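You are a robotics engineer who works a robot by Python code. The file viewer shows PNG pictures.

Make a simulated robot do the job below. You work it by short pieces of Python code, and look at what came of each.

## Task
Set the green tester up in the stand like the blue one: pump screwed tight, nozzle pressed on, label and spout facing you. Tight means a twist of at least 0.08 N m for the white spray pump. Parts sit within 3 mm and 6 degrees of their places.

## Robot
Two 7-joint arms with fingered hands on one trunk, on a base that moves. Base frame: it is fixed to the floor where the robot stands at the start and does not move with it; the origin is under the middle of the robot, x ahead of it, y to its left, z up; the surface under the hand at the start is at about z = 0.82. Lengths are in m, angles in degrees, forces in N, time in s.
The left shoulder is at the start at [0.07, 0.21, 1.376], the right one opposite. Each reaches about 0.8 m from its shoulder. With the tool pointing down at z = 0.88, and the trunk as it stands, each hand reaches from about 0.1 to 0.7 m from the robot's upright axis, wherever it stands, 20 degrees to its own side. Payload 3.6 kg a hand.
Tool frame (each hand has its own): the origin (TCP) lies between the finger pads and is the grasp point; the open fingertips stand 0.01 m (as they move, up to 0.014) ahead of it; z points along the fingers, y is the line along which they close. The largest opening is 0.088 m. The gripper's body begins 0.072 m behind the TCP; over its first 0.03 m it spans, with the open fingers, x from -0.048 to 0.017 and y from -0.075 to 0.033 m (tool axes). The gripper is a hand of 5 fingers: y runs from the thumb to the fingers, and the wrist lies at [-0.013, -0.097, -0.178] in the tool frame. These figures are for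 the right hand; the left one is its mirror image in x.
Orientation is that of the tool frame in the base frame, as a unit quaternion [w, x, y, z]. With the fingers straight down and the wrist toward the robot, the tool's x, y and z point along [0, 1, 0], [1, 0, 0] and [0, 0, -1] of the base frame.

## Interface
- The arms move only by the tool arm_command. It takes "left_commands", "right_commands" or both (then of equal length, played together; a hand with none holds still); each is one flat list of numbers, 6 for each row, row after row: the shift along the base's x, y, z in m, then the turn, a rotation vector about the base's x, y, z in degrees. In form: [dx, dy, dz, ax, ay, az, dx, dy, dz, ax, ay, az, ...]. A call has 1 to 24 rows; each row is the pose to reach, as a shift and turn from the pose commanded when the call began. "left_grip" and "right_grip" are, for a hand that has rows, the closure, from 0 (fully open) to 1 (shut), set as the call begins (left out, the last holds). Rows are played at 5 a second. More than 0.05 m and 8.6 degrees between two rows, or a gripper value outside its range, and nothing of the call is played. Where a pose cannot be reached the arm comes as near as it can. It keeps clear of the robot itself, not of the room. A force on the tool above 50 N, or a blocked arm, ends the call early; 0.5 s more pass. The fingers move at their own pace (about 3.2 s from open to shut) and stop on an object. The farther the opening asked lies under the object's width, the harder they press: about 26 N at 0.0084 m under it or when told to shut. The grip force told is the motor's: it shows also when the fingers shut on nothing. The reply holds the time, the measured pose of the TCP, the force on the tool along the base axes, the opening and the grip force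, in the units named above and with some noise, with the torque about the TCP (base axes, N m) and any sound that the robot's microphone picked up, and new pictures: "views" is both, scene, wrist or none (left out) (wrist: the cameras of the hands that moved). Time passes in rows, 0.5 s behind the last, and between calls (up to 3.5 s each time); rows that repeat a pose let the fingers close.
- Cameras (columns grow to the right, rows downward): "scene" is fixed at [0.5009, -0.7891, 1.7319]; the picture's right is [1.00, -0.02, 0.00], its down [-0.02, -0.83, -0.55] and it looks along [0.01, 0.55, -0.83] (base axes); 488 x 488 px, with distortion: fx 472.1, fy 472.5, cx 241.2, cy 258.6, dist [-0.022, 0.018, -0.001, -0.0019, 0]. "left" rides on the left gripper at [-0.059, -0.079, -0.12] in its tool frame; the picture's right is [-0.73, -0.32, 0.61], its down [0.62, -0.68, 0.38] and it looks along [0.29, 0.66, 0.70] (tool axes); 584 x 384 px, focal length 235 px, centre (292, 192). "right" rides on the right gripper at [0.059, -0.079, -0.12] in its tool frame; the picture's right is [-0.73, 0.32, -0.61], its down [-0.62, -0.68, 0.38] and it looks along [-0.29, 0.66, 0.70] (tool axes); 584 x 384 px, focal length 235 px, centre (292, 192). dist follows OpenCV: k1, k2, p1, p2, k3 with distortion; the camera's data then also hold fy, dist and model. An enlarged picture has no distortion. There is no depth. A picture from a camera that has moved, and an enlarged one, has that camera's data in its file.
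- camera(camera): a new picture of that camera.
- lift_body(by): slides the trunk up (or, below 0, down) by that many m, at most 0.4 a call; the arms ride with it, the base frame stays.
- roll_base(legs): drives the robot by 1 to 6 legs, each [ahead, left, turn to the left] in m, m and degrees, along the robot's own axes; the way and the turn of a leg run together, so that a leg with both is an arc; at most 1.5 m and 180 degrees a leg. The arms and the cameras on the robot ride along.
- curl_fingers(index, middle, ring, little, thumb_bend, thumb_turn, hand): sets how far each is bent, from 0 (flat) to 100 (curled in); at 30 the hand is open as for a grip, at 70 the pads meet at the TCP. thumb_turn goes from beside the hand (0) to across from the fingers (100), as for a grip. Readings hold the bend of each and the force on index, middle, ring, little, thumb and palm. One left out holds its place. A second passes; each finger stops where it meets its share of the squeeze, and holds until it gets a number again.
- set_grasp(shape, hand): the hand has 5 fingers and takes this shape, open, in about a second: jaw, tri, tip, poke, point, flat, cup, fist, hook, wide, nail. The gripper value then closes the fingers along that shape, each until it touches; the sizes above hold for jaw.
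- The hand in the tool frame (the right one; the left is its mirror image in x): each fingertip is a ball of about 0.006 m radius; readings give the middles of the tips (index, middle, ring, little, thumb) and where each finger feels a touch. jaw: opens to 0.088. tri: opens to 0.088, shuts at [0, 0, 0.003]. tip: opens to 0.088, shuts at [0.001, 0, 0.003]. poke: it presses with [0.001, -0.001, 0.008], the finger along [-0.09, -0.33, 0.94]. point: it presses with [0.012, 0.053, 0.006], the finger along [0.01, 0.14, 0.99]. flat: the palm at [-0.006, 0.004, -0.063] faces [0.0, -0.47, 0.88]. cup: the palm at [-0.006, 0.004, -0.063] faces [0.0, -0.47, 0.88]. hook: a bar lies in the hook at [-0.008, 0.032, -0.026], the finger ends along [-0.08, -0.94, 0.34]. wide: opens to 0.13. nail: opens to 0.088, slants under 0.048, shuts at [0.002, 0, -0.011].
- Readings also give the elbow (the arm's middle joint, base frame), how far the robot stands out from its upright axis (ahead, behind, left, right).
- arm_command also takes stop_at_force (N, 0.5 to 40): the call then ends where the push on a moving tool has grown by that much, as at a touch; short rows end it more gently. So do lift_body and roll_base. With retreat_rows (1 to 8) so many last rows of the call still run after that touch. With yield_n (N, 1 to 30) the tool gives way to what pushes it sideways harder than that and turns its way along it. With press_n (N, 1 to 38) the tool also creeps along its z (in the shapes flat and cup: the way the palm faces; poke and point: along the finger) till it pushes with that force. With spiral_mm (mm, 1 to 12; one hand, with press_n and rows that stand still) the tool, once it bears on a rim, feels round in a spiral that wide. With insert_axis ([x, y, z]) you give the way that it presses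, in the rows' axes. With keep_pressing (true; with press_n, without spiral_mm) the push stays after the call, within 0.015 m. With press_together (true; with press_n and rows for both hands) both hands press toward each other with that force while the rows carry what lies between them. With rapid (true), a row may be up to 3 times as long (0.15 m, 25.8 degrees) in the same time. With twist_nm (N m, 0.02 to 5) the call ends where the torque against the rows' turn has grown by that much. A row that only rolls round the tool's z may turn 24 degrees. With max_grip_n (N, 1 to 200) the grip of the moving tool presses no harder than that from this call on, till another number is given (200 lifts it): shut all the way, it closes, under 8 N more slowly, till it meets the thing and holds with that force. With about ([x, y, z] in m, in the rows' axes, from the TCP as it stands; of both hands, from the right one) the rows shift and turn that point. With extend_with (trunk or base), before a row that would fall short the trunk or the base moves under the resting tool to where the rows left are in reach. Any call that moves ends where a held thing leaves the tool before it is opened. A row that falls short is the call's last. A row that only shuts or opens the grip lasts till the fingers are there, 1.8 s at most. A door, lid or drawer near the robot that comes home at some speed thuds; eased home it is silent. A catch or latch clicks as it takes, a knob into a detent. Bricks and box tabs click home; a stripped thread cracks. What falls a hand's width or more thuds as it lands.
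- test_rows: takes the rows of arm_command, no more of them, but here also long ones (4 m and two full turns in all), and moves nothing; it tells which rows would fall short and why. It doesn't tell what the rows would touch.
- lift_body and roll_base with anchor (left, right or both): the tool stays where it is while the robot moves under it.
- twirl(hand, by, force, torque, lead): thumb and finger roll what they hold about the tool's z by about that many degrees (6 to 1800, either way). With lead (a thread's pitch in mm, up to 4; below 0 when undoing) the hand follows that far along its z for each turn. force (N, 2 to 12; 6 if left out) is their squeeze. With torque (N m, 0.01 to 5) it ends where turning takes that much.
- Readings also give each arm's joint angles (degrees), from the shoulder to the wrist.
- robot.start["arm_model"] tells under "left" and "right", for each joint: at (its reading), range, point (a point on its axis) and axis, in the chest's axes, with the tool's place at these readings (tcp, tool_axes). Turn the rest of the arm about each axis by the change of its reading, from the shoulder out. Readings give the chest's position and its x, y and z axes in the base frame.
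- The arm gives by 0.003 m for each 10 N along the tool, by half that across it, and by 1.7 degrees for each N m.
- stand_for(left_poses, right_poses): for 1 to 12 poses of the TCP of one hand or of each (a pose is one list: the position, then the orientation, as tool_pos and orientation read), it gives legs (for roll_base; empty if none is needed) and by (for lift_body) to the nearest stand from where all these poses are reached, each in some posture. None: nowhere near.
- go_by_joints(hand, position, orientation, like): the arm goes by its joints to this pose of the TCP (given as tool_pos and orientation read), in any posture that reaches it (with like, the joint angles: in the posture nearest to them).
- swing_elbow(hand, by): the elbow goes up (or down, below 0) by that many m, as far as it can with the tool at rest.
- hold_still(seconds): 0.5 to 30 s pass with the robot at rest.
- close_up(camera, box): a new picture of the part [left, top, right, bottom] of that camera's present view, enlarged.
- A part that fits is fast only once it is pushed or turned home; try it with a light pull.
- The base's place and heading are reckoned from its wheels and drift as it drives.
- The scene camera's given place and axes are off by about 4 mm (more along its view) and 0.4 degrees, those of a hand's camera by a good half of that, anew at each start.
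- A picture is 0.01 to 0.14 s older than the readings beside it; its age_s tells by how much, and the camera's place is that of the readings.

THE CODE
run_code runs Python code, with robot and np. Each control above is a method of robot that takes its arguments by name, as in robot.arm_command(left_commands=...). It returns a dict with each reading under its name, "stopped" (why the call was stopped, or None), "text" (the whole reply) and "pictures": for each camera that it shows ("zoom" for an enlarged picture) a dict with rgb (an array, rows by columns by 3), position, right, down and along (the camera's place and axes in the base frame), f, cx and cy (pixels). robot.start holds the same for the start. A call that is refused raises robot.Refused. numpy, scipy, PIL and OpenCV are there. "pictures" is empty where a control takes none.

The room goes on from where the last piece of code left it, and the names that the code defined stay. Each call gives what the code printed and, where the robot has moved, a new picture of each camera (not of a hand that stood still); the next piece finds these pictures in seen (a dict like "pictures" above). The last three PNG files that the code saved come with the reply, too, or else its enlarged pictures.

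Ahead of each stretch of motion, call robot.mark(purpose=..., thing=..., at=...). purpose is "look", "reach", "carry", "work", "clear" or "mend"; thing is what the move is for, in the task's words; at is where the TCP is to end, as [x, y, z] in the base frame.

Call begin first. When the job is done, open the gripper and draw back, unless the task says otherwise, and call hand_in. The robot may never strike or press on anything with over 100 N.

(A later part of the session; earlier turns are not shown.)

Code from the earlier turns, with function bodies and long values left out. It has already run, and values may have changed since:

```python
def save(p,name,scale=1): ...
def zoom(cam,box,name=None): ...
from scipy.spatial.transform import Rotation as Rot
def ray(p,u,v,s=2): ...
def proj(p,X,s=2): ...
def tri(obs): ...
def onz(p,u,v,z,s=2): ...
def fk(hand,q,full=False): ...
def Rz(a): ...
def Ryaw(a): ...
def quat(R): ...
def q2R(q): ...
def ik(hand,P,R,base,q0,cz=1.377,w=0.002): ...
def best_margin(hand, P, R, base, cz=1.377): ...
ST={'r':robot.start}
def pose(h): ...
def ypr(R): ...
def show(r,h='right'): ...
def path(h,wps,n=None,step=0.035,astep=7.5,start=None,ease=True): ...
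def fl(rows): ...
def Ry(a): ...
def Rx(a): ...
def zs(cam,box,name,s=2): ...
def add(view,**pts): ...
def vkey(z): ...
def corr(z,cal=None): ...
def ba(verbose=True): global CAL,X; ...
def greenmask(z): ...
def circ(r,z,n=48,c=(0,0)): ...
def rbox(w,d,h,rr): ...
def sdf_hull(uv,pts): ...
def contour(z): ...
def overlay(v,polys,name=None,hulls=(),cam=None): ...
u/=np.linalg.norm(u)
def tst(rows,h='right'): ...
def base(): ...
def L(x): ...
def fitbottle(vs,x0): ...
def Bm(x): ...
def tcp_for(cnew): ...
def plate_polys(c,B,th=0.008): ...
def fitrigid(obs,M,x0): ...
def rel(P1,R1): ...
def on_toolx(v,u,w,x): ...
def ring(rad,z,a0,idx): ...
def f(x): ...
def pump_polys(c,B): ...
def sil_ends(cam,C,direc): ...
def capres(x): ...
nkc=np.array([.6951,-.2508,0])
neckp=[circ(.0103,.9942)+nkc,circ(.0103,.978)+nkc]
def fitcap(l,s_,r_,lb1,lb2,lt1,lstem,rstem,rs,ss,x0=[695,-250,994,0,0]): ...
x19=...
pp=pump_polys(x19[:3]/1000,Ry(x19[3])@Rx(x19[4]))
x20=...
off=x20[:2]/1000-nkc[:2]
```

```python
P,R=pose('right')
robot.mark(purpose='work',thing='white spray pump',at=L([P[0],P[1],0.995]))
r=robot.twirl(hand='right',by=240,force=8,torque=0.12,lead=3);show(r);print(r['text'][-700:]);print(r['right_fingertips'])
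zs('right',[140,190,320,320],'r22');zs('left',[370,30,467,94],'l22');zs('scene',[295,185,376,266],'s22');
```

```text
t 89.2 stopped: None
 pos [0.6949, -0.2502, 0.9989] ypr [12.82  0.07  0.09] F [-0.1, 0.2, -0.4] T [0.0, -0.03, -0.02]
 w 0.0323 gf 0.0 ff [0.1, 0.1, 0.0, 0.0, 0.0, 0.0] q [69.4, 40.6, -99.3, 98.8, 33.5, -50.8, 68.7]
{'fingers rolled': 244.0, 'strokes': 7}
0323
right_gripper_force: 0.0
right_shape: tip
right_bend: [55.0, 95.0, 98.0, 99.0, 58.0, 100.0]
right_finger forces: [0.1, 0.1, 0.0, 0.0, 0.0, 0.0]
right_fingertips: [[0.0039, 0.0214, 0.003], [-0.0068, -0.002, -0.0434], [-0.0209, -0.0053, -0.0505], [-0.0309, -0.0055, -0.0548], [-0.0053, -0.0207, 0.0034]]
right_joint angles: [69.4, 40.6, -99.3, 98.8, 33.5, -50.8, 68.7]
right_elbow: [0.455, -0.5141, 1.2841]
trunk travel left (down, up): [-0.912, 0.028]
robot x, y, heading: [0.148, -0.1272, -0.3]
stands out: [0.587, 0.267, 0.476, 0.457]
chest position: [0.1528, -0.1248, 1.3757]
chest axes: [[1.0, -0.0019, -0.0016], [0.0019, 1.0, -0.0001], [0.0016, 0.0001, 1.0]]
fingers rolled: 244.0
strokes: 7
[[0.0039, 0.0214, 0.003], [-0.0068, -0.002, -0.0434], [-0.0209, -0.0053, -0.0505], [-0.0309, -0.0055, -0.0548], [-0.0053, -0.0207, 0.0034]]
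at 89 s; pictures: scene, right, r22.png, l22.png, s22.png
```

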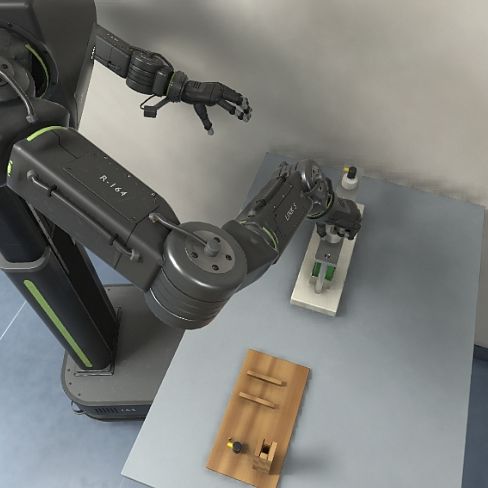

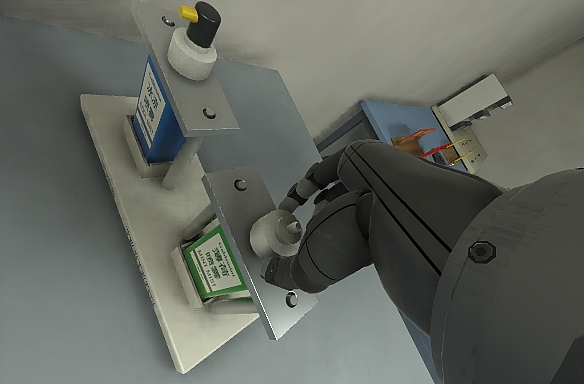

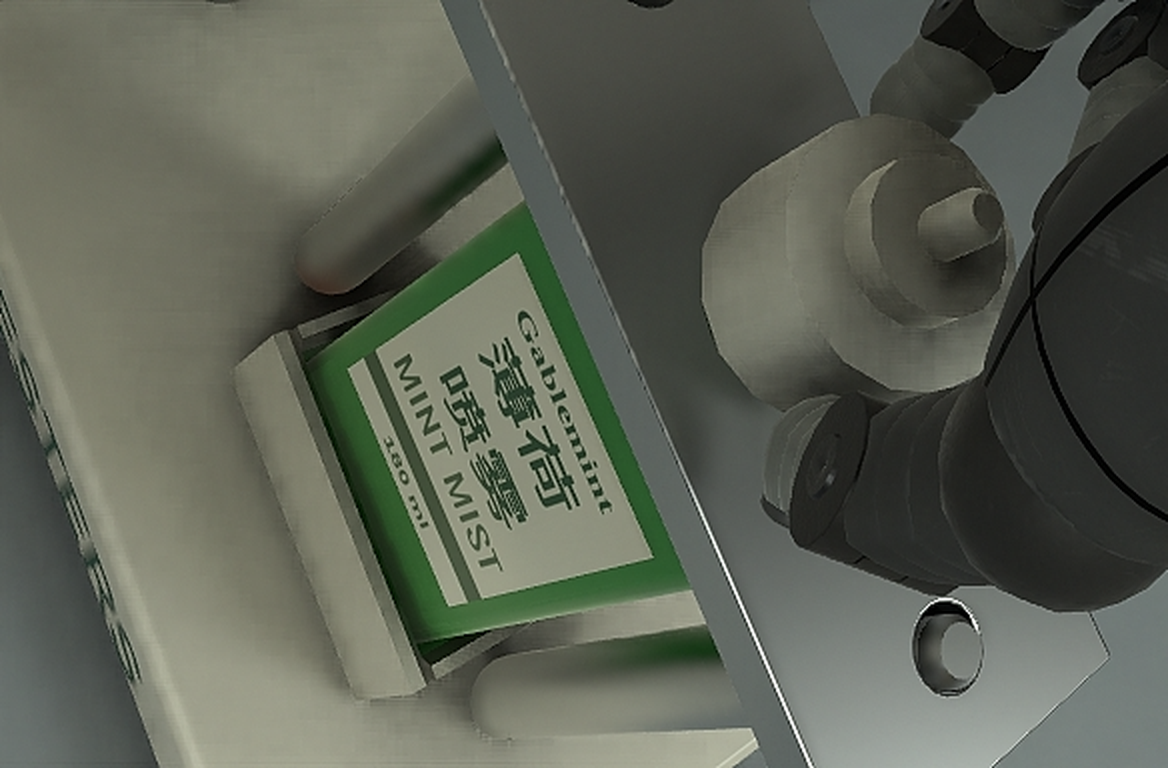

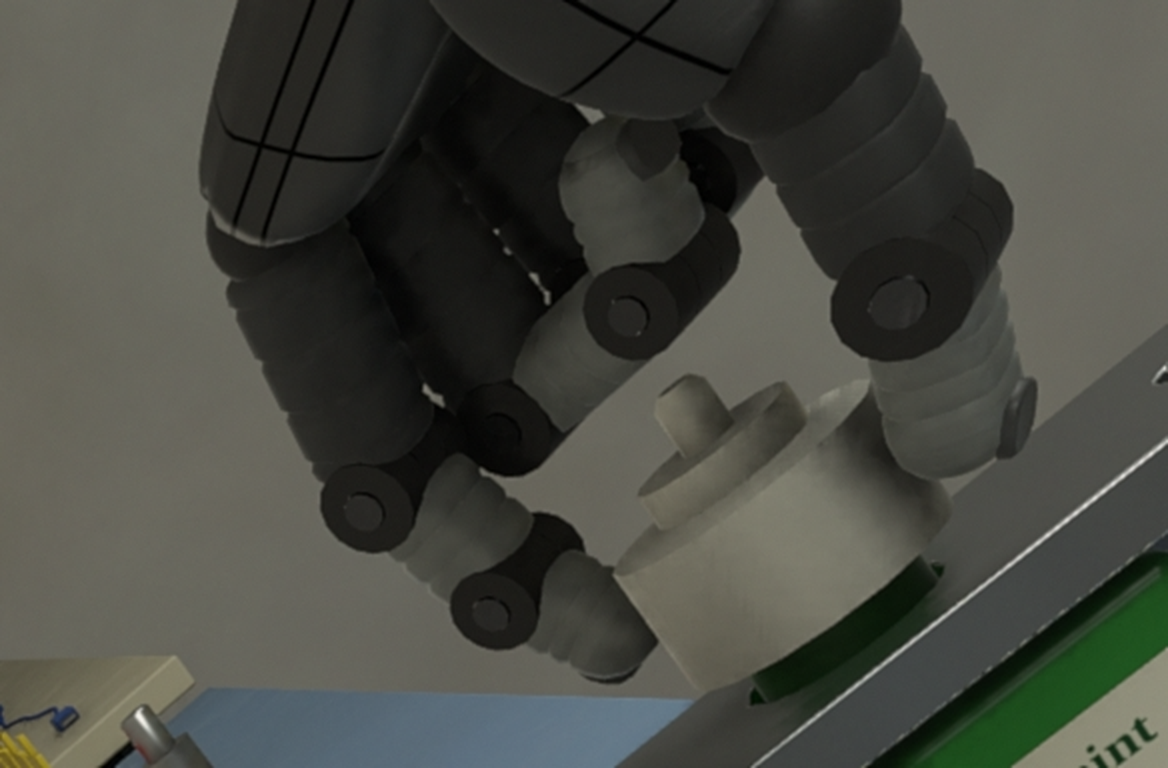

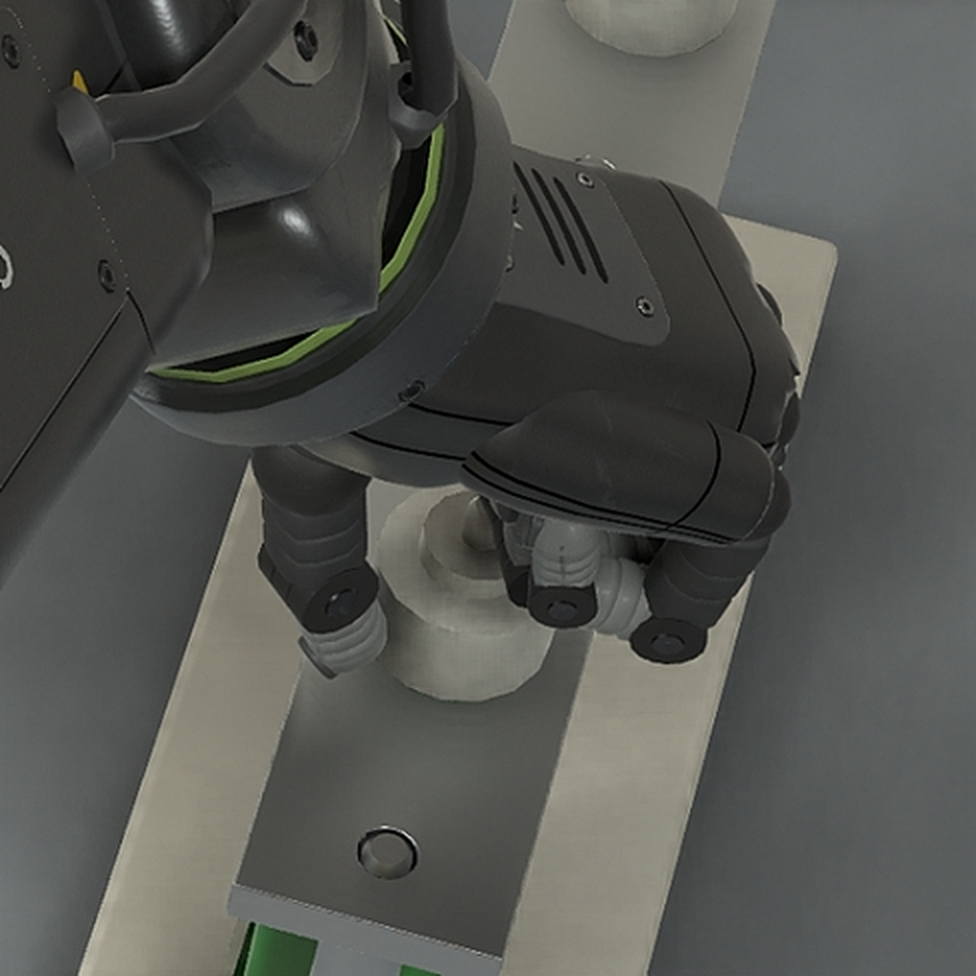

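```python
r=robot.twirl(hand='right',by=540,force=10,torque=0.12,lead=3);show(r);print(r['text'][-300:]);print(r['right_fingertips'])
zs('right',[140,190,320,320],'r23');zs('left',[370,30,467,94],'l23');zs('scene',[295,185,376,266],'s23');
```

```text
t 108.1 stopped: the twist at the wrist rose to the torque asked for
 pos [0.6952, -0.2508, 0.9957] ypr [12.82  0.07  0.09] F [0.0, -0.5, 0.5] T [0.02, 0.0, -0.02]
 w 0.0343 gf 0.1 ff [0.0, 0.0, 0.0, 0.0, 0.0, 0.0] q [69.0, 40.6, -99.3, 98.6, 33.2, -50.6, 68.8]
{'left_mean force': [0.09, 0.0, -0.12], 'right_mean force': [-0.19, -0.18, -0.08], 'fingers rolled': 331.0, 'strokes': 8}
 x, y, heading: [0.148, -0.1272, -0.3]
stands out: [0.587, 0.267, 0.476, 0.458]
chest position: [0.1529, -0.1251, 1.3757]
chest axes: [[1.0, -0.0018, -0.0018], [0.0018, 1.0, 0.0002], [0.0018, -0.0002, 1.0]]
fingers rolled: 331.0
strokes: 8
stopped: the twist at the wrist rose to the torque asked for
[[-0.0013, 0.0242, 0.0031], [-0.0068, -0.002, -0.0434], [-0.0192, -0.0058, -0.0486], [-0.0302, -0.005, -0.0556], [-0.0004, -0.0214, 0.0019]]
at 108 s; pictures: scene, r23.png, l23.png, s23.png
```

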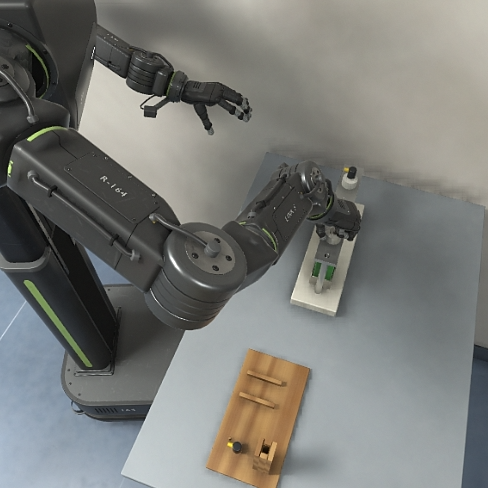

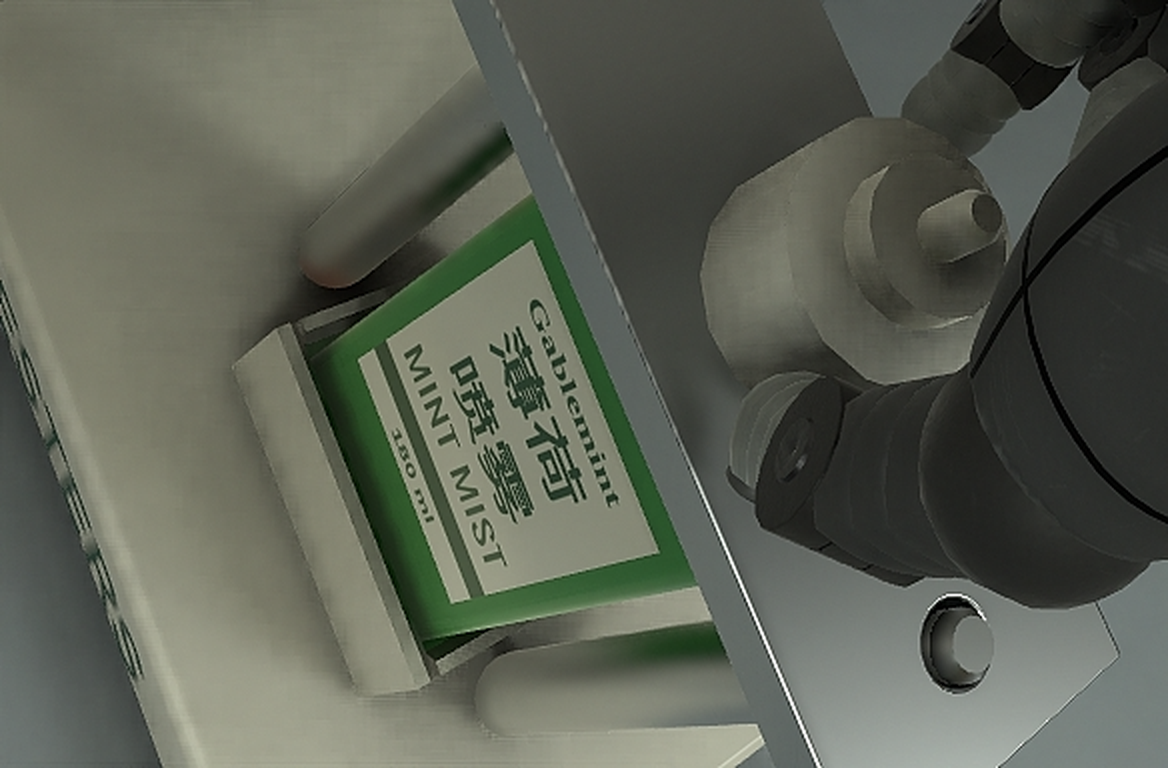

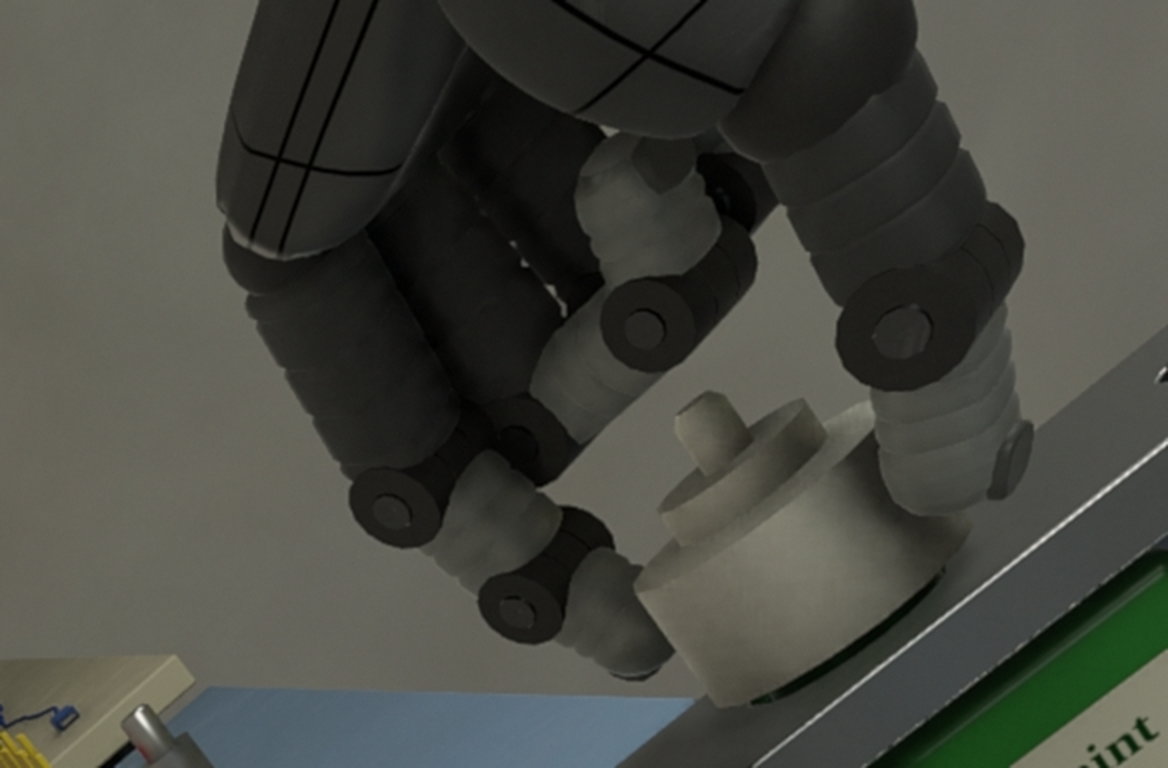

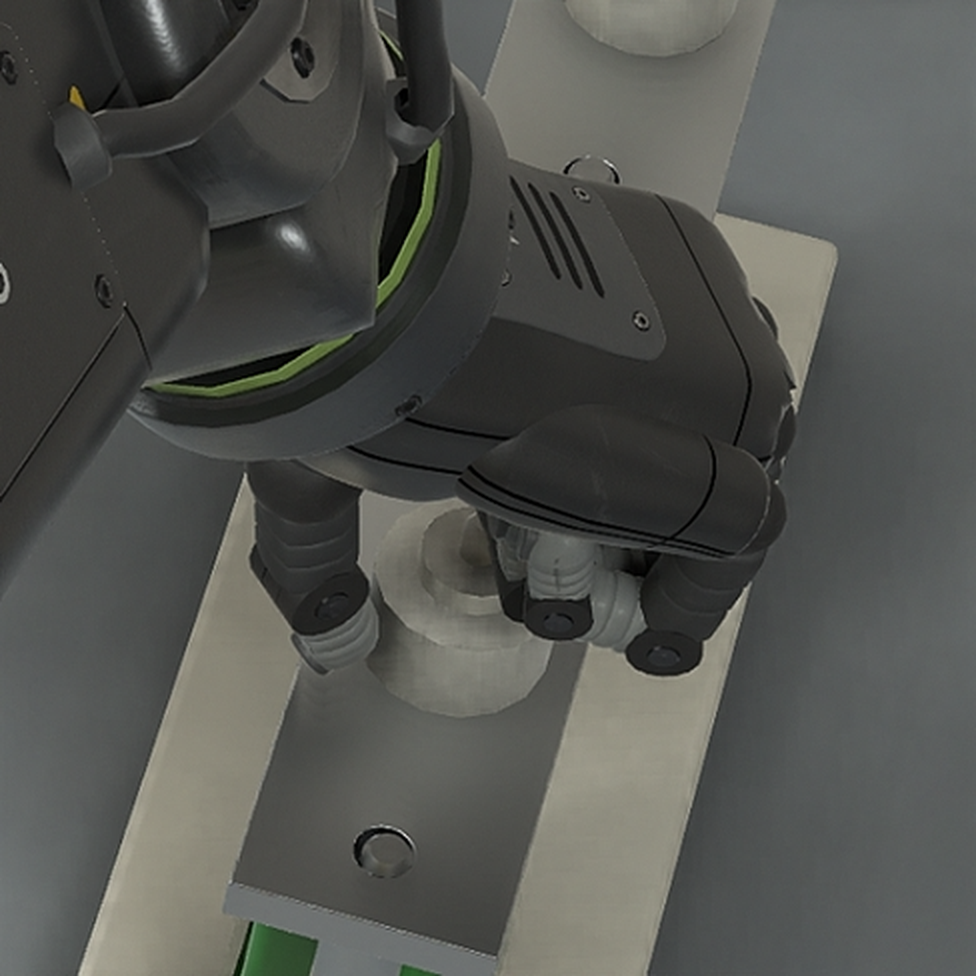

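```python
rr=robot.camera(camera='right');print([k for k in rr])
x23=fitcap('l23','s23','r23',[719,706],[971,521],[635,590],[691,401],[985,212],[[700,275],[718,208],[775,165],[718,345],[870,117]],[[550,647],[528,693],[465,716],[396,695]],x0=[695,-250,981,0,0])
c=corr('r23');a=onz(c,532,240,0.9575);b=onz(c,659,553,0.9575);print(a,b,np.degrees(np.arctan2(*(a-b)[[1,0]])))
c=corr('r22');a=onz(c,519,254,0.9575);b=onz(c,653,557,0.9575);print(a,b,np.degrees(np.arctan2(*(a-b)[[1,0]])))
zs('right',[140,0,240,90],'r23b');
cb=X['bpinN']+0.044*u;cb[2]=0.981
overlay('r23b',pump_polys(cb,np.eye(3)));overlay('l1_blue',pump_polys(cb,np.eye(3)))
```

```text
['stopped', 'text', 'taken', 'pictures']
[ 694.4319 -251.2716  981.1605    0.2509   -0.0238   -2.9235    0.5304   -8.7945   -3.7618] [-2.3 -0.7  1.9 -1.7 -0.   2.1  1.8  3.5 -0.5 -0.2  0.7  0.5 -1.8 -0.8  0.2  1.2 -1.5 -2.  -0.4 -1.   0.4  0.7  0.9]
[ 0.6839 -0.2246  0.9575] [ 0.6689 -0.2619  0.9575] 68.06585168309893
[ 0.6843 -0.226   0.9575] [ 0.6706 -0.2634  0.9575] 69.94029333022624
at 108 s; pictures: r23b.png, ov_r23b.png, ov_l1_blue.png
```

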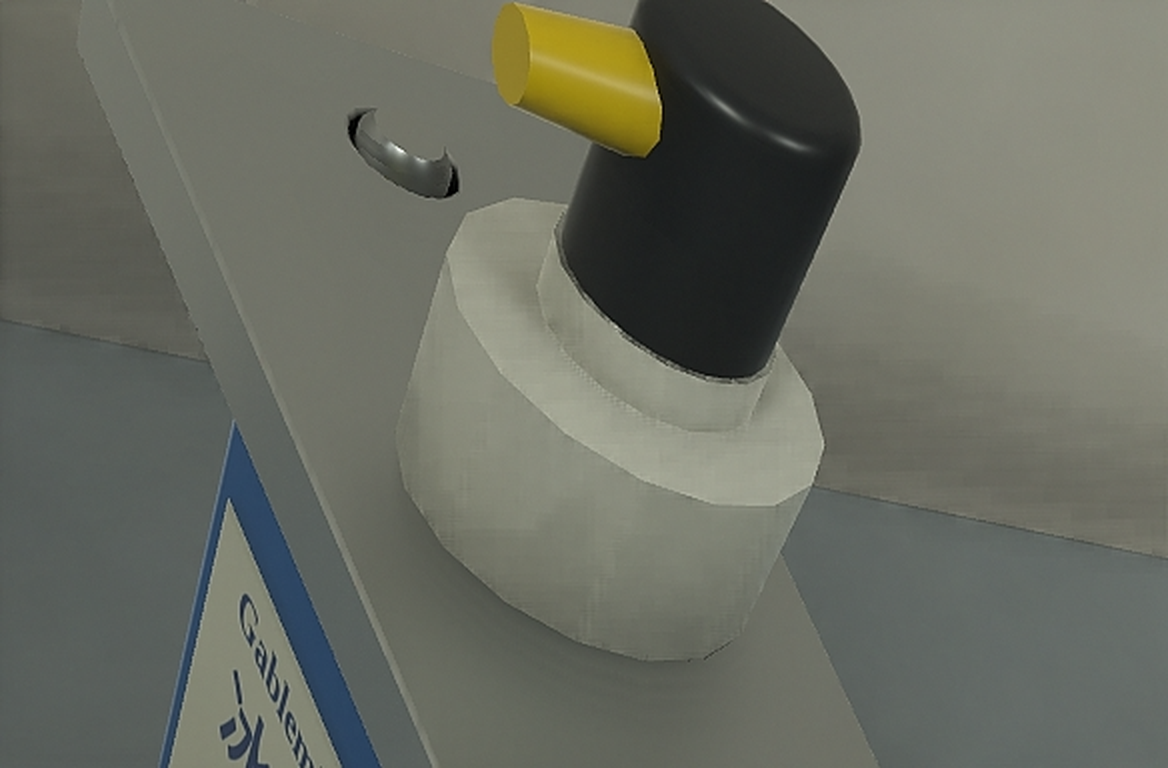

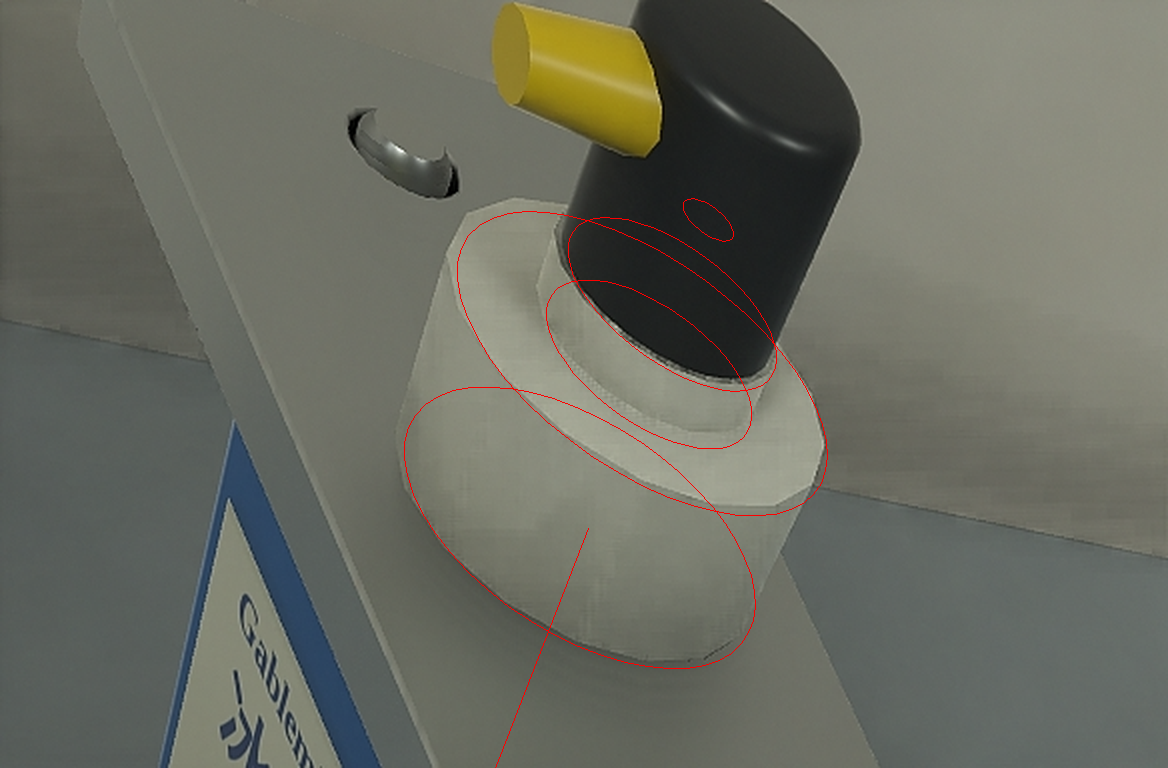

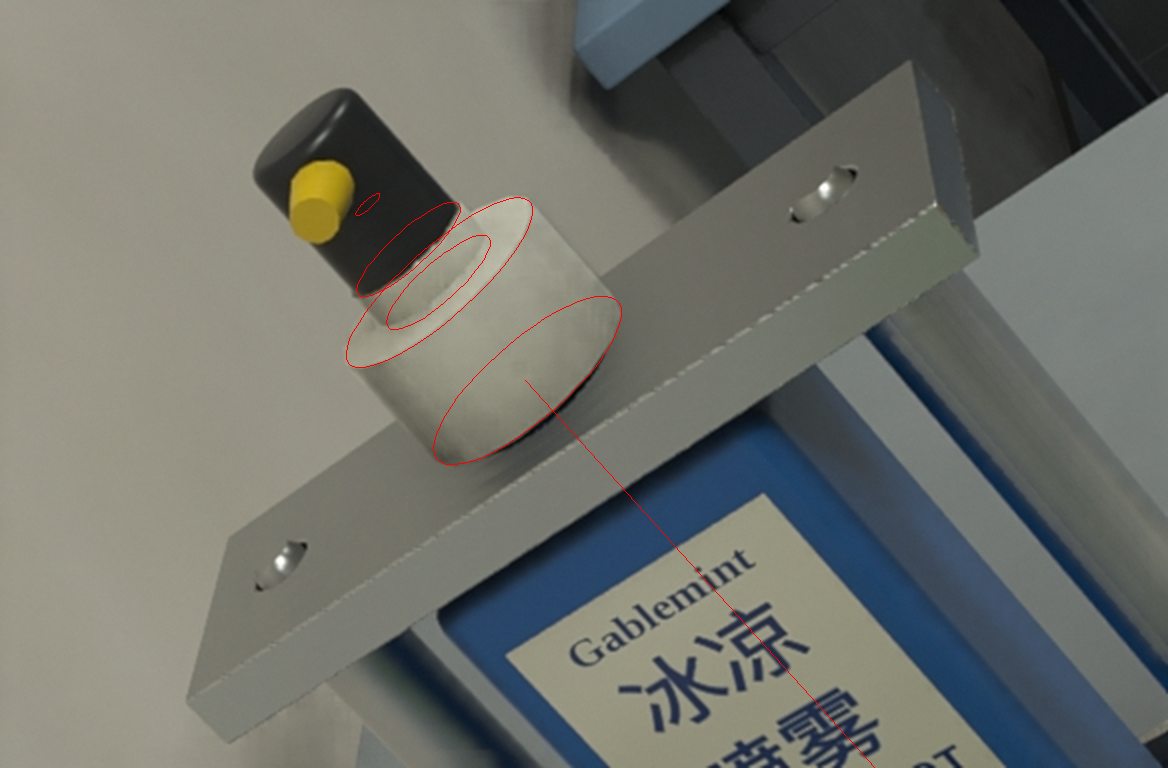

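```python
P,R=pose('right')
robot.mark(purpose='work',thing='white spray pump',at=L(P))
rows=np.array([[0,0,0,0,0,0]]*3+[[0,0,0,0,0,-1.0*i] for i in range(1,21)])
r=show(robot.arm_command(right_commands=fl(rows),right_grip=0.85,max_grip_n=14,twist_nm=0.12));print(r['text'][-300:])
zs('right',[140,190,320,320],'r24');zs('scene',[295,185,376,266],'s24');
```

```text
t 112.7 stopped: stopped in row 11 (right hand): the torque grew by the amount asked; the commanded pose is now the measured one
 pos [0.6939, -0.2506, 0.9951] ypr [ 6.81 -0.17  0.15] F [-1.3, 0.7, -1.1] T [0.01, 0.0, 0.13]
 w 0.0232 gf 14.4 ff [13.4, 0.1, 0.0, 0.1, 13.7, 0.0] q [67.5, 39.6, -97.6, 99.1, 30.6, -55.9, 74.7]
{'right_touch': [[-0.0007, 0.0152, 0.0025], None, None, None, [-0.0006, -0.0149, 0.002]], "right joints allow a turn about the tool's z of": [110.0, -40.0], 'stopped in row 11 (right hand)': 'the torque grew by the amount asked; the commanded pose is now the measured one'}
.148, -0.1272, -0.3]
stands out: [0.583, 0.267, 0.476, 0.451]
chest position: [0.1527, -0.1247, 1.3757]
chest axes: [[1.0, -0.0019, -0.0016], [0.0019, 1.0, -0.0001], [0.0016, 0.0001, 1.0]]
stopped in row 11 (right hand): the torque grew by the amount asked; the commanded pose is now the measured one
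at 113 s; pictures: scene, right, r24.png, s24.png
```

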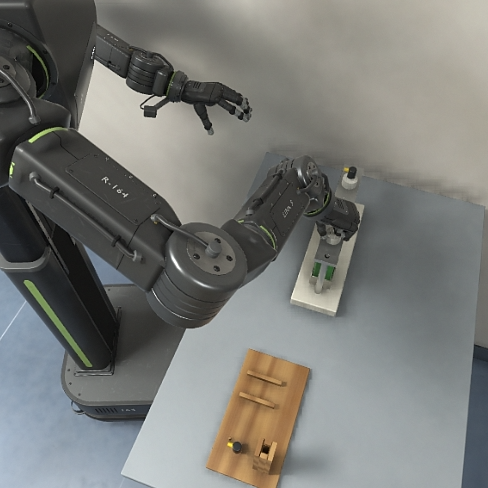

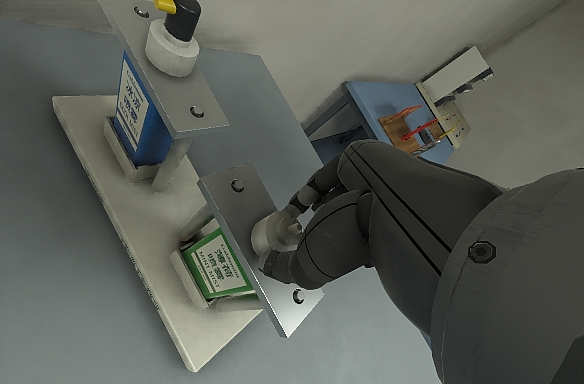

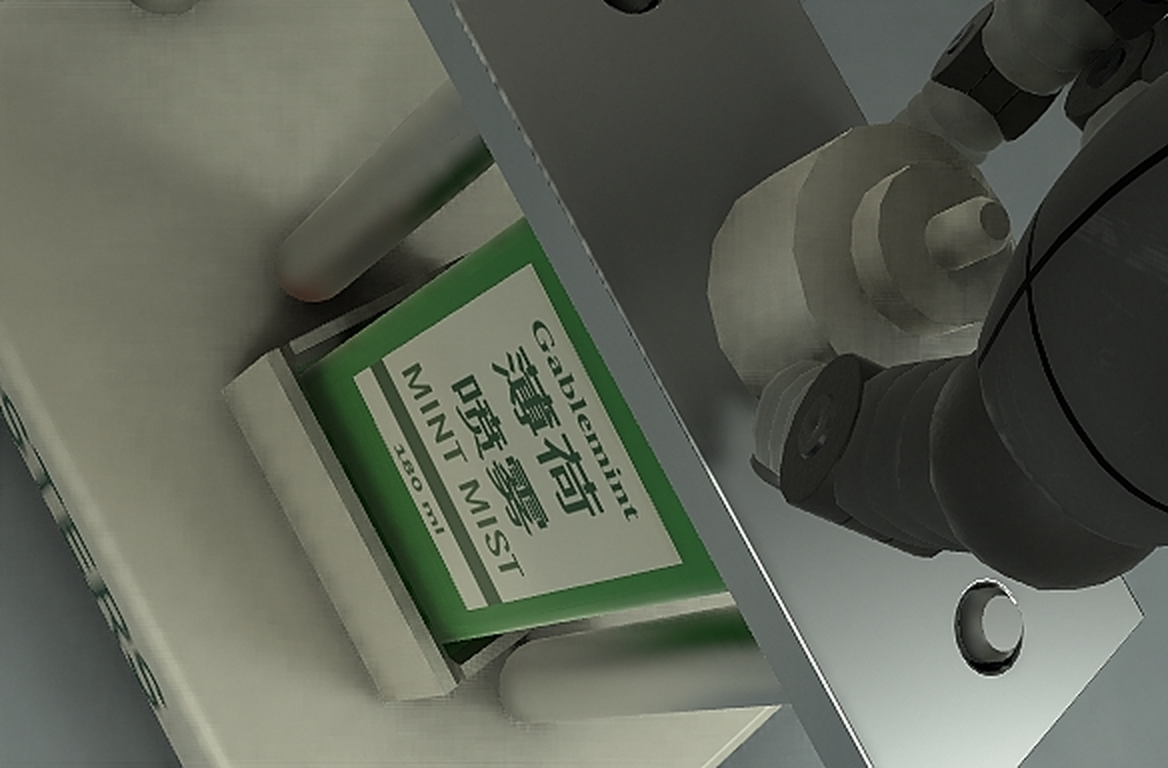

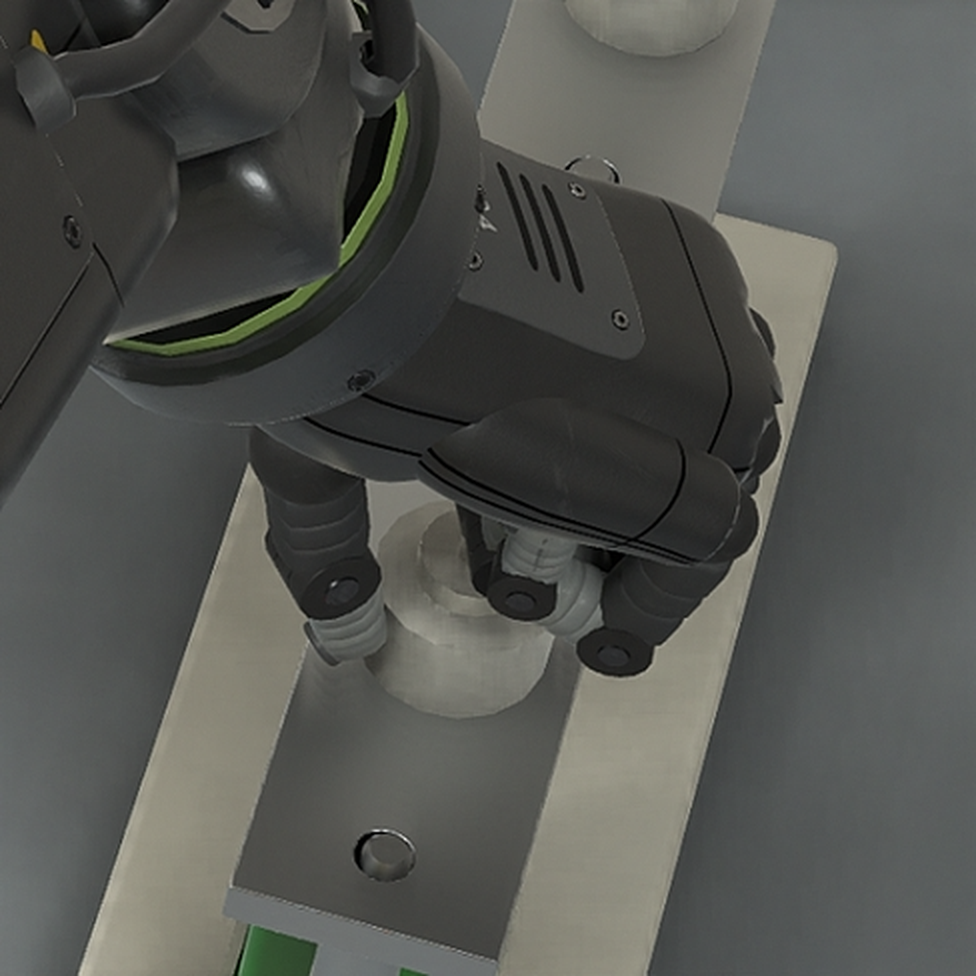

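```python
P,R=pose('right');nz=X['noz'].copy();d=X['nspout']-nz;ysp=np.degrees(np.arctan2(d[1],d[0]));print(nz,ysp)
Rz_=Ryaw(ysp-90)@Ry(-18);PIN=np.array([0,0.0005,0.0028])
Pz=np.array([nz[0],nz[1],0.8385])-Rz_@PIN
pre=Pz-Rz_@[0,0,0.045];print(Pz,pre)
wps=[(P+[0,0,0.02],R),(P+[-0.012,-0.015,0.045],Ryaw(10)),([0.56,-0.43,1.015],Ryaw(45)@Ry(-10)),(Pz-Rz_@[0,0,0.10]+[0,0.025,0],Rz_),(pre,Rz_)]
rows=path('right',wps,step=0.035);print(len(rows),tst(rows))
def rel(P1,R1): return np.r_[np.array(P1)-P,np.degrees(Rot.from_matrix(R1@R.T).as_rotvec())]
print(tst(np.r_[rows[1::2],[rel(pre,Rz_),rel(Pz,Rz_),rel(Pz+[-0.02,0.02,0.1],Rz_),rel([.6,-.35,1.03],Rz_),rel([.695,-.25,1.05],Rz_),rel([.695,-.25,1.015],Rz_)]]))
```

```text
[ 0.4957 -0.6052  0.8468] 159.71988235197807
[ 0.4948 -0.6054  0.8412] [ 0.4817 -0.6006  0.884 ]
16 right hand would fall short: row 14, 15, 16 (row 14: joint 3, 5 at its end (1 is at the shoulder); short by 0.02 m and 0.0 degrees; another posture of the arm reaches the last pose; with extend_with the robot looks for a place from which the rows are in reach)
right hand would fall short: row 7, 8, 9, 10, 11 (row 7: joint 3, 5 at its end (1 is at the shoulder); short by 0.023 m and 1.0 degrees; another posture of the arm reaches the last pose; with extend_with the robot looks for a place from which the rows are in reach)
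at 113 s; pictures: scene
```

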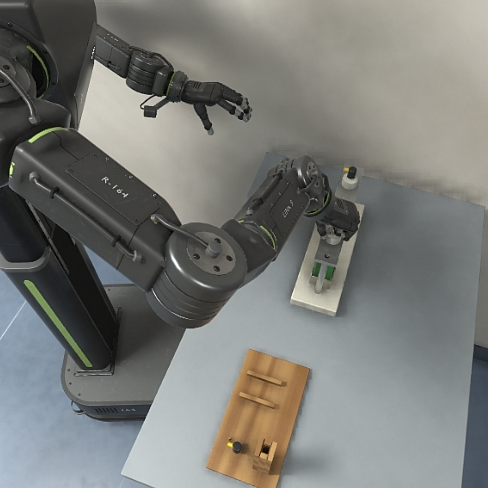

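```python
Pup=P+[-0.012,-0.012,0.045];Rup=Ryaw(12)
qa,e=ik('right',Pup,Rup,base(),np.array(ST['r']['right_joint angles']));print(qa,e)
pre=Pz-Rz_@[0,0,0.085]
for seed in ([10,45,-10,60,80,-60,-90],[30,50,-40,60,90,-50,-90]):
    qb,e=ik('right',pre,Rz_,base(),np.array(seed,float));print('pre',qb.round(0),e,fk('right',qb,True)[2][3]+ST['r']['chest position'])
    q=qb
    for PP in [Pz,pre,[.6,-.35,1.03],[.695,-.25,1.05],[.695,-.25,1.015]]:
        q,e=ik('right',PP,Rz_,base(),q);print('   ',q.round(0),round(e,2))
    for a in np.linspace(0,1,11):
        T,RR=fk('right',qa+(qb-qa)*a);T=T+ST['r']['chest position'];k=T+RR@[-0.045,0.01,-0.03];print(T,ypr(RR).round(0),k)
```

```text
[ 72.4102  46.1109 -97.4858 106.8274  36.8049 -55.3118  67.5866] 2.8380254556344017e-05
pre [ -38.   62.   11.   87.  116.  -46. -116.] 0.0030893214018596483 [ 0.1566 -0.6061  1.2494]
    [ -13.   51.   -4.   62.  109.  -54. -127.] 0.0
    [ -36.   57.   14.   87.  109.  -51. -113.] 0.0
    [  5.  50. -18. 117.  61. -60. -46.] 0.01
    [ 30.  31. -34. 100.  51. -67. -40.] 0.0
    [ 28.  30. -35.  96.  50. -63. -43.] 0.0
[ 0.6817 -0.2635  1.0388] [12. -0. -0.] [ 0.7007 -0.3055  1.0688]
[ 0.6558 -0.2689  1.0091] [20.  6.  2.] [ 0.6836 -0.3078  1.0364]
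[ 0.6309 -0.2808  0.9834] [28. 10.  5.] [ 0.6658 -0.3161  1.007 ]
[ 0.6071 -0.2993  0.9607] [36. 11.  9.] [ 0.6473 -0.3309  0.9811]
[ 0.5844 -0.3246  0.9408] [43. 10. 12.] [ 0.6281 -0.3525  0.9592]
[ 0.5625 -0.3567  0.9238] [48.  7. 12.] [ 0.6082 -0.3811  0.9422]
[ 0.5412 -0.3952  0.9105] [53.  3. 11.] [ 0.5875 -0.4165  0.9311]
[ 0.5206 -0.4396  0.902 ] [57. -0.  6.] [ 0.5662 -0.4578  0.9269]
[ 0.5011 -0.4891  0.9   ] [61. -2. -0.] [ 0.5446 -0.5035  0.9305]
[ 0.4836 -0.5422  0.9059] [65. -2. -8.] [ 0.5235 -0.5515  0.9425]
[ 0.4693 -0.5969  0.9207] [ 70.   0. -18.] [ 0.5042 -0.5992  0.9631]
pre [ -41.   75.   -1.   87.  140.  -35. -129.] 0.0011438009908787134 [ 0.1905 -0.6292  1.2983]
    [ -10.   58.  -19.   62.  125.  -47. -131.] 0.0
    [ -41.   69.    5.   87.  128.  -40. -122.] 0.0
    [ 11.  58. -29. 117.  63. -52. -41.] 0.01
    [ 34.  35. -40. 100.  54. -64. -37.] 0.0
    [ 31.  34. -41.  96.  53. -59. -40.] 0.0
[ 0.6817 -0.2635  1.0388] [12. -0. -0.] [ 0.7007 -0.3055  1.0688]
[ 0.6438 -0.2773  0.9985] [20.  9.  3.] [ 0.6729 -0.3162  1.0244]
[ 0.6071 -0.2947  0.9666] [29. 13.  8.] [ 0.6439 -0.33    0.9871]
[ 0.5734 -0.3164  0.9418] [37. 14. 13.] [ 0.6155 -0.3481  0.9575]
[ 0.5437 -0.3434  0.9228] [44. 12. 17.] [ 0.5891 -0.3715  0.9359]
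[ 0.5185 -0.3759  0.9089] [49.  7. 18.] [ 0.5656 -0.401   0.9224]
[ 0.498  -0.4138  0.9   ] [53.  2. 15.] [ 0.5454 -0.4363  0.9166]
[ 0.4823 -0.4566  0.8965] [56. -1. 10.] [ 0.5287 -0.4763  0.9186]
[ 0.472  -0.5029  0.8988] [60. -3.  2.] [ 0.5159 -0.5187  0.9278]
[ 0.4675 -0.5506  0.9071] [65. -3. -8.] [ 0.5076 -0.5606  0.9433]
[ 0.4693 -0.5969  0.9207] [ 70.   0. -18.] [ 0.5042 -0.5992  0.9631]
at 113 s; pictures: none, as the robot has not moved
```

```python
rows=path('right',[(P+[0,0,0.018],R),(P+[-0.015,-0.015,0.045],Ryaw(11)),([0.575,-0.36,1.04],Ryaw(40)@Ry(-8))],step=0.03)
t=tst(rows);print(len(rows),t)
if t.startswith('every'):
    robot.mark(purpose='clear',thing='white spray pump',at=L(P+[0,0,0.045]))
    r=show(robot.arm_command(right_commands=[0]*6,right_grip=0.52))
    if max(r['right_finger forces'])<0.5:
        robot.mark(purpose='reach',thing='nozzle',at=L(Pz))
        r=show(robot.arm_command(right_commands=fl(rows)))
        qa=np.array(r['right_joint angles'])
        pre=Pz-Rz_@[0,0,0.07]
        qb,e=ik('right',pre,Rz_,base(),np.array([-15,55,0,75,100,-55,-105.]));print('pre',pre,qb.round(0),e)
        for a in np.linspace(0,1,11):
            T,RR=fk('right',qa+(qb-qa)*a);T=T+ST['r']['chest position'];k=T+RR@[-0.045,0.01,-0.03];print(T,ypr(RR).round(0),k)
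zs('left',[370,30,467,94],'l25');zs('scene',[295,185,376,266],'s25');
```

```text
8 every row is in reach
t 114.3 stopped: None
 pos [0.694, -0.2507, 0.9953] ypr [ 6.57 -0.09  0.08] F [-0.1, -0.6, 1.2] T [0.02, -0.01, -0.01]
 w 0.0418 gf 0.1 ff [0.0, 0.0, 0.0, 0.0, 0.0, 0.1] q [67.5, 39.6, -97.6, 99.1, 30.6, -56.1, 74.9]
{'left_mean force': [0.12, -0.02, 0.13], 'right_mean force': [0.07, 0.05, -0.17], "right joints allow a turn about the tool's z of": [110.0, -40.0]}
t 116.5 stopped: None
 pos [0.5767, -0.3607, 1.0393] ypr [39.81 -0.1  -8.06] F [-0.3, -0.2, 0.2] T [-0.01, 0.02, -0.01]
 w 0.0418 gf 0.0 ff [0.1, 0.1, 0.0, 0.1, 0.1, 0.1] q [75.3, 73.5, -107.5, 125.7, 37.6, -36.6, 33.8]
{"right joints allow a turn about the tool's z of": [50.0, -210.0]}
pre [ 0.4745 -0.5979  0.9077] [ -31.   53.   14.   83.  104.  -55. -113.] 5.7207791414535505e-05
[ 0.5765 -0.3592  1.0411] [40. -0. -8.] [ 0.6099 -0.3837  1.0773]
[ 0.5882 -0.3633  1.0295] [ 46.   2. -11.] [ 0.6238 -0.382   1.067 ]
[ 0.5966 -0.3679  1.0171] [ 51.   5. -12.] [ 0.6341 -0.3815  1.0549]
[ 0.6012 -0.3748  1.0035] [ 56.   6. -12.] [ 0.6403 -0.3843  1.0411]
[ 0.6017 -0.3858  0.9887] [ 60.   7. -11.] [ 0.6419 -0.3922  1.0256]
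[ 0.5975 -0.4024  0.9724] [ 64.   6. -11.] [ 0.6384 -0.4067  1.0089]
[ 0.5877 -0.4258  0.9553] [ 67.   5. -10.] [ 0.6287 -0.429   0.9917]
[ 0.5713 -0.4569  0.9382] [ 69.   3. -10.] [ 0.612  -0.4597  0.9751]
[ 0.5474 -0.4961  0.9227] [ 70.   1. -11.] [ 0.5869 -0.499   0.9609]
[ 0.515  -0.5435  0.9114] [ 70.  -0. -14.] [ 0.5526 -0.5465  0.9514]
[ 0.4736 -0.5985  0.9075] [ 70.   0. -18.] [ 0.5086 -0.6008  0.95  ]
at 117 s; pictures: scene, right, l25.png, s25.png
```

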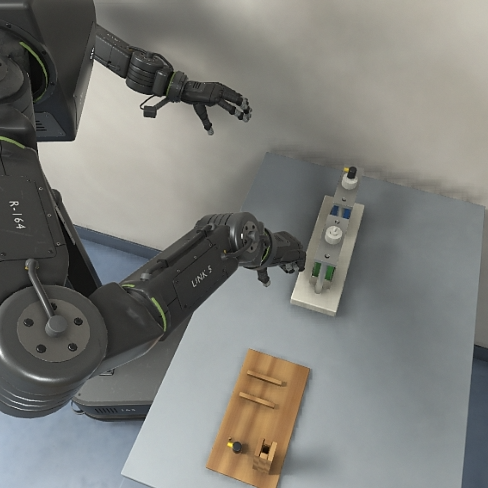

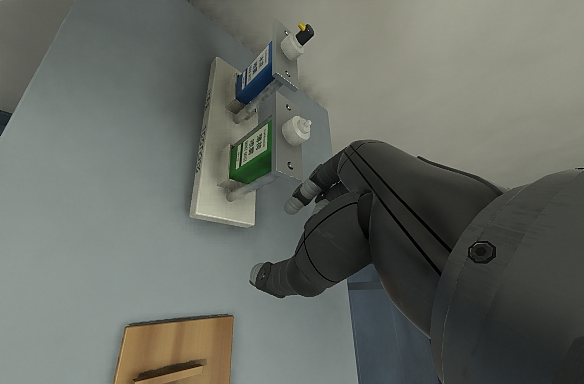

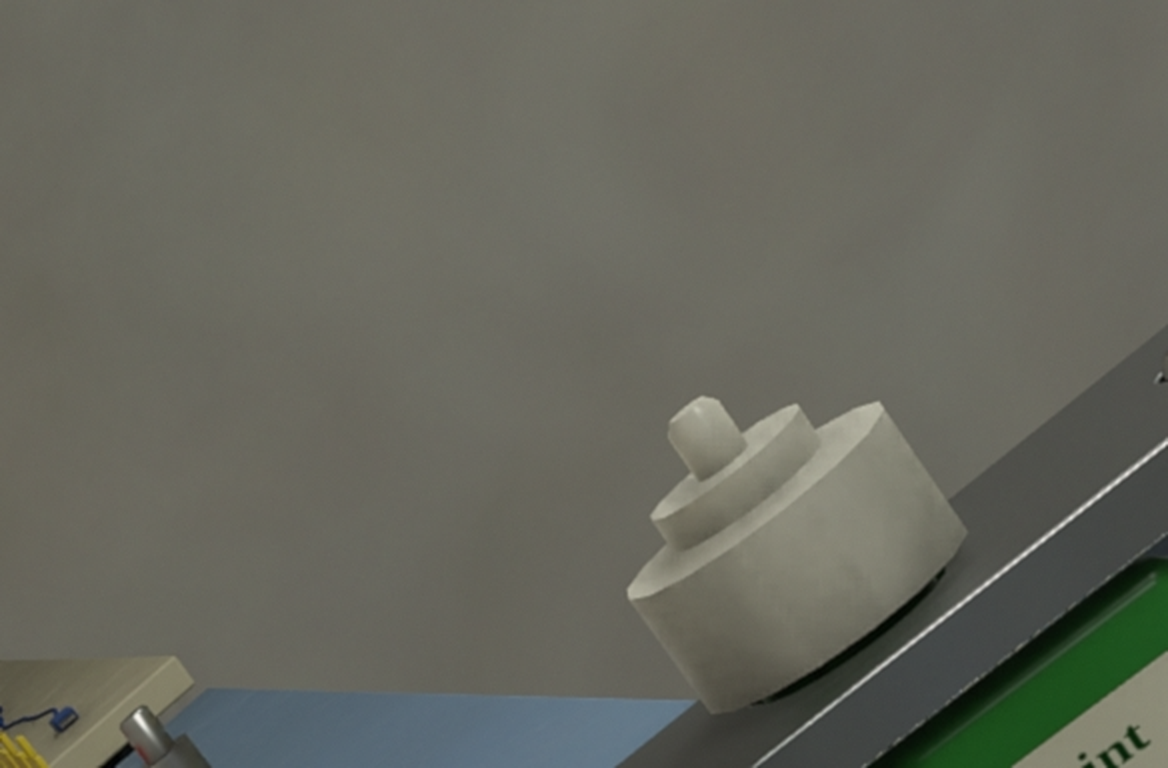

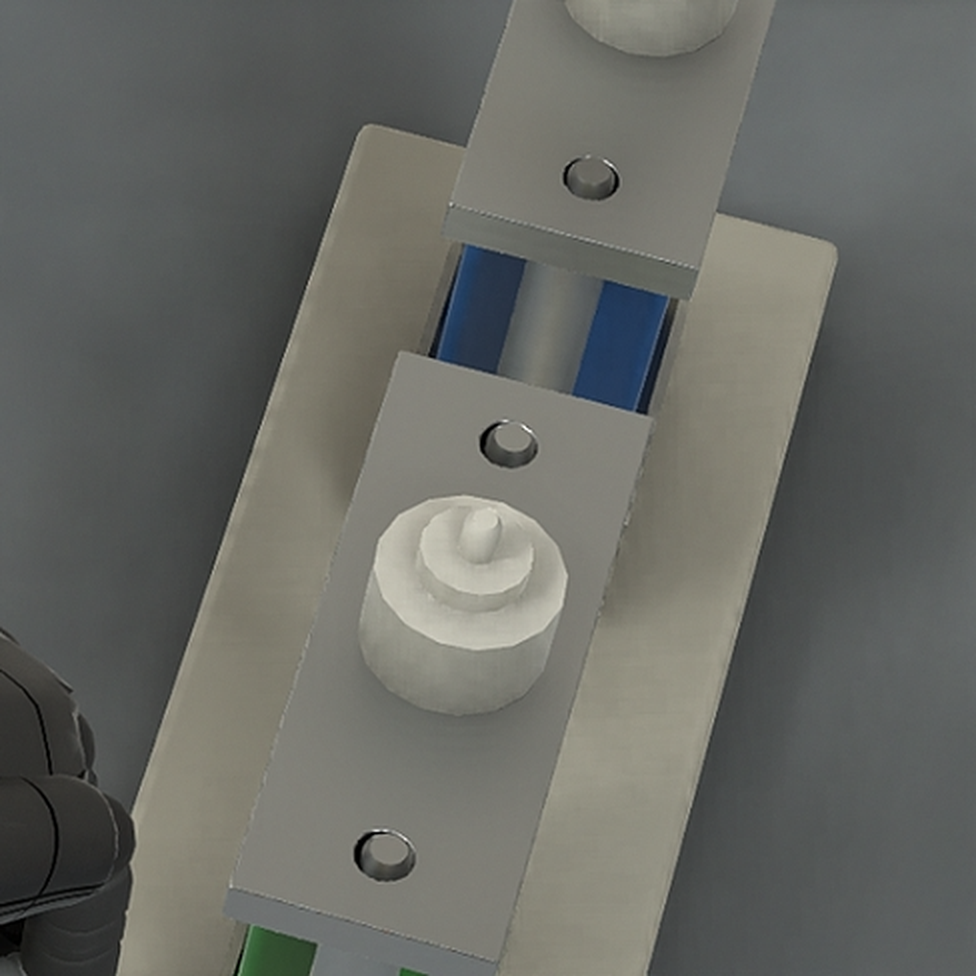

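```python
zs('right',[240,95,337,159],'r25')
pre=Pz-Rz_@[0,0,0.09]+[0.003,0.008,0]
qb,e=ik('right',pre,Rz_,base(),np.array([-15,55,0,75,100,-55,-105.]));print(qb.round(0),e)
r=show(robot.go_by_joints(hand='right',position=L(pre),orientation=L(quat(Rz_)),like=L(qb.round(1))));print(r['right_elbow'])
rows=path('right',[(Pz-Rz_@[0,0,0.04],Rz_),(Pz,Rz_)],n=8);print(tst(rows))
zs('right',[170,200,350,330],'r26');
```

```text
[ -35.   53.   18.   89.  102.  -55. -109.] 7.315138055112584e-05
t 119.9 stopped: None
 pos [0.4714, -0.5893, 0.9272] ypr [ 69.71  -0.06 -17.99] F [-0.4, -0.8, 0.5] T [0.0, -0.02, 0.01]
 w 0.0418 gf 0.0 ff [0.0, 0.0, 0.0, 0.1, 0.1, 0.0] q [-35.1, 52.4, 18.7, 90.1, 100.9, -55.5, -108.2]
[0.138, -0.5832, 1.2148]
every row is in reach
at 120 s; pictures: scene, right, r25.png, r26.png
```

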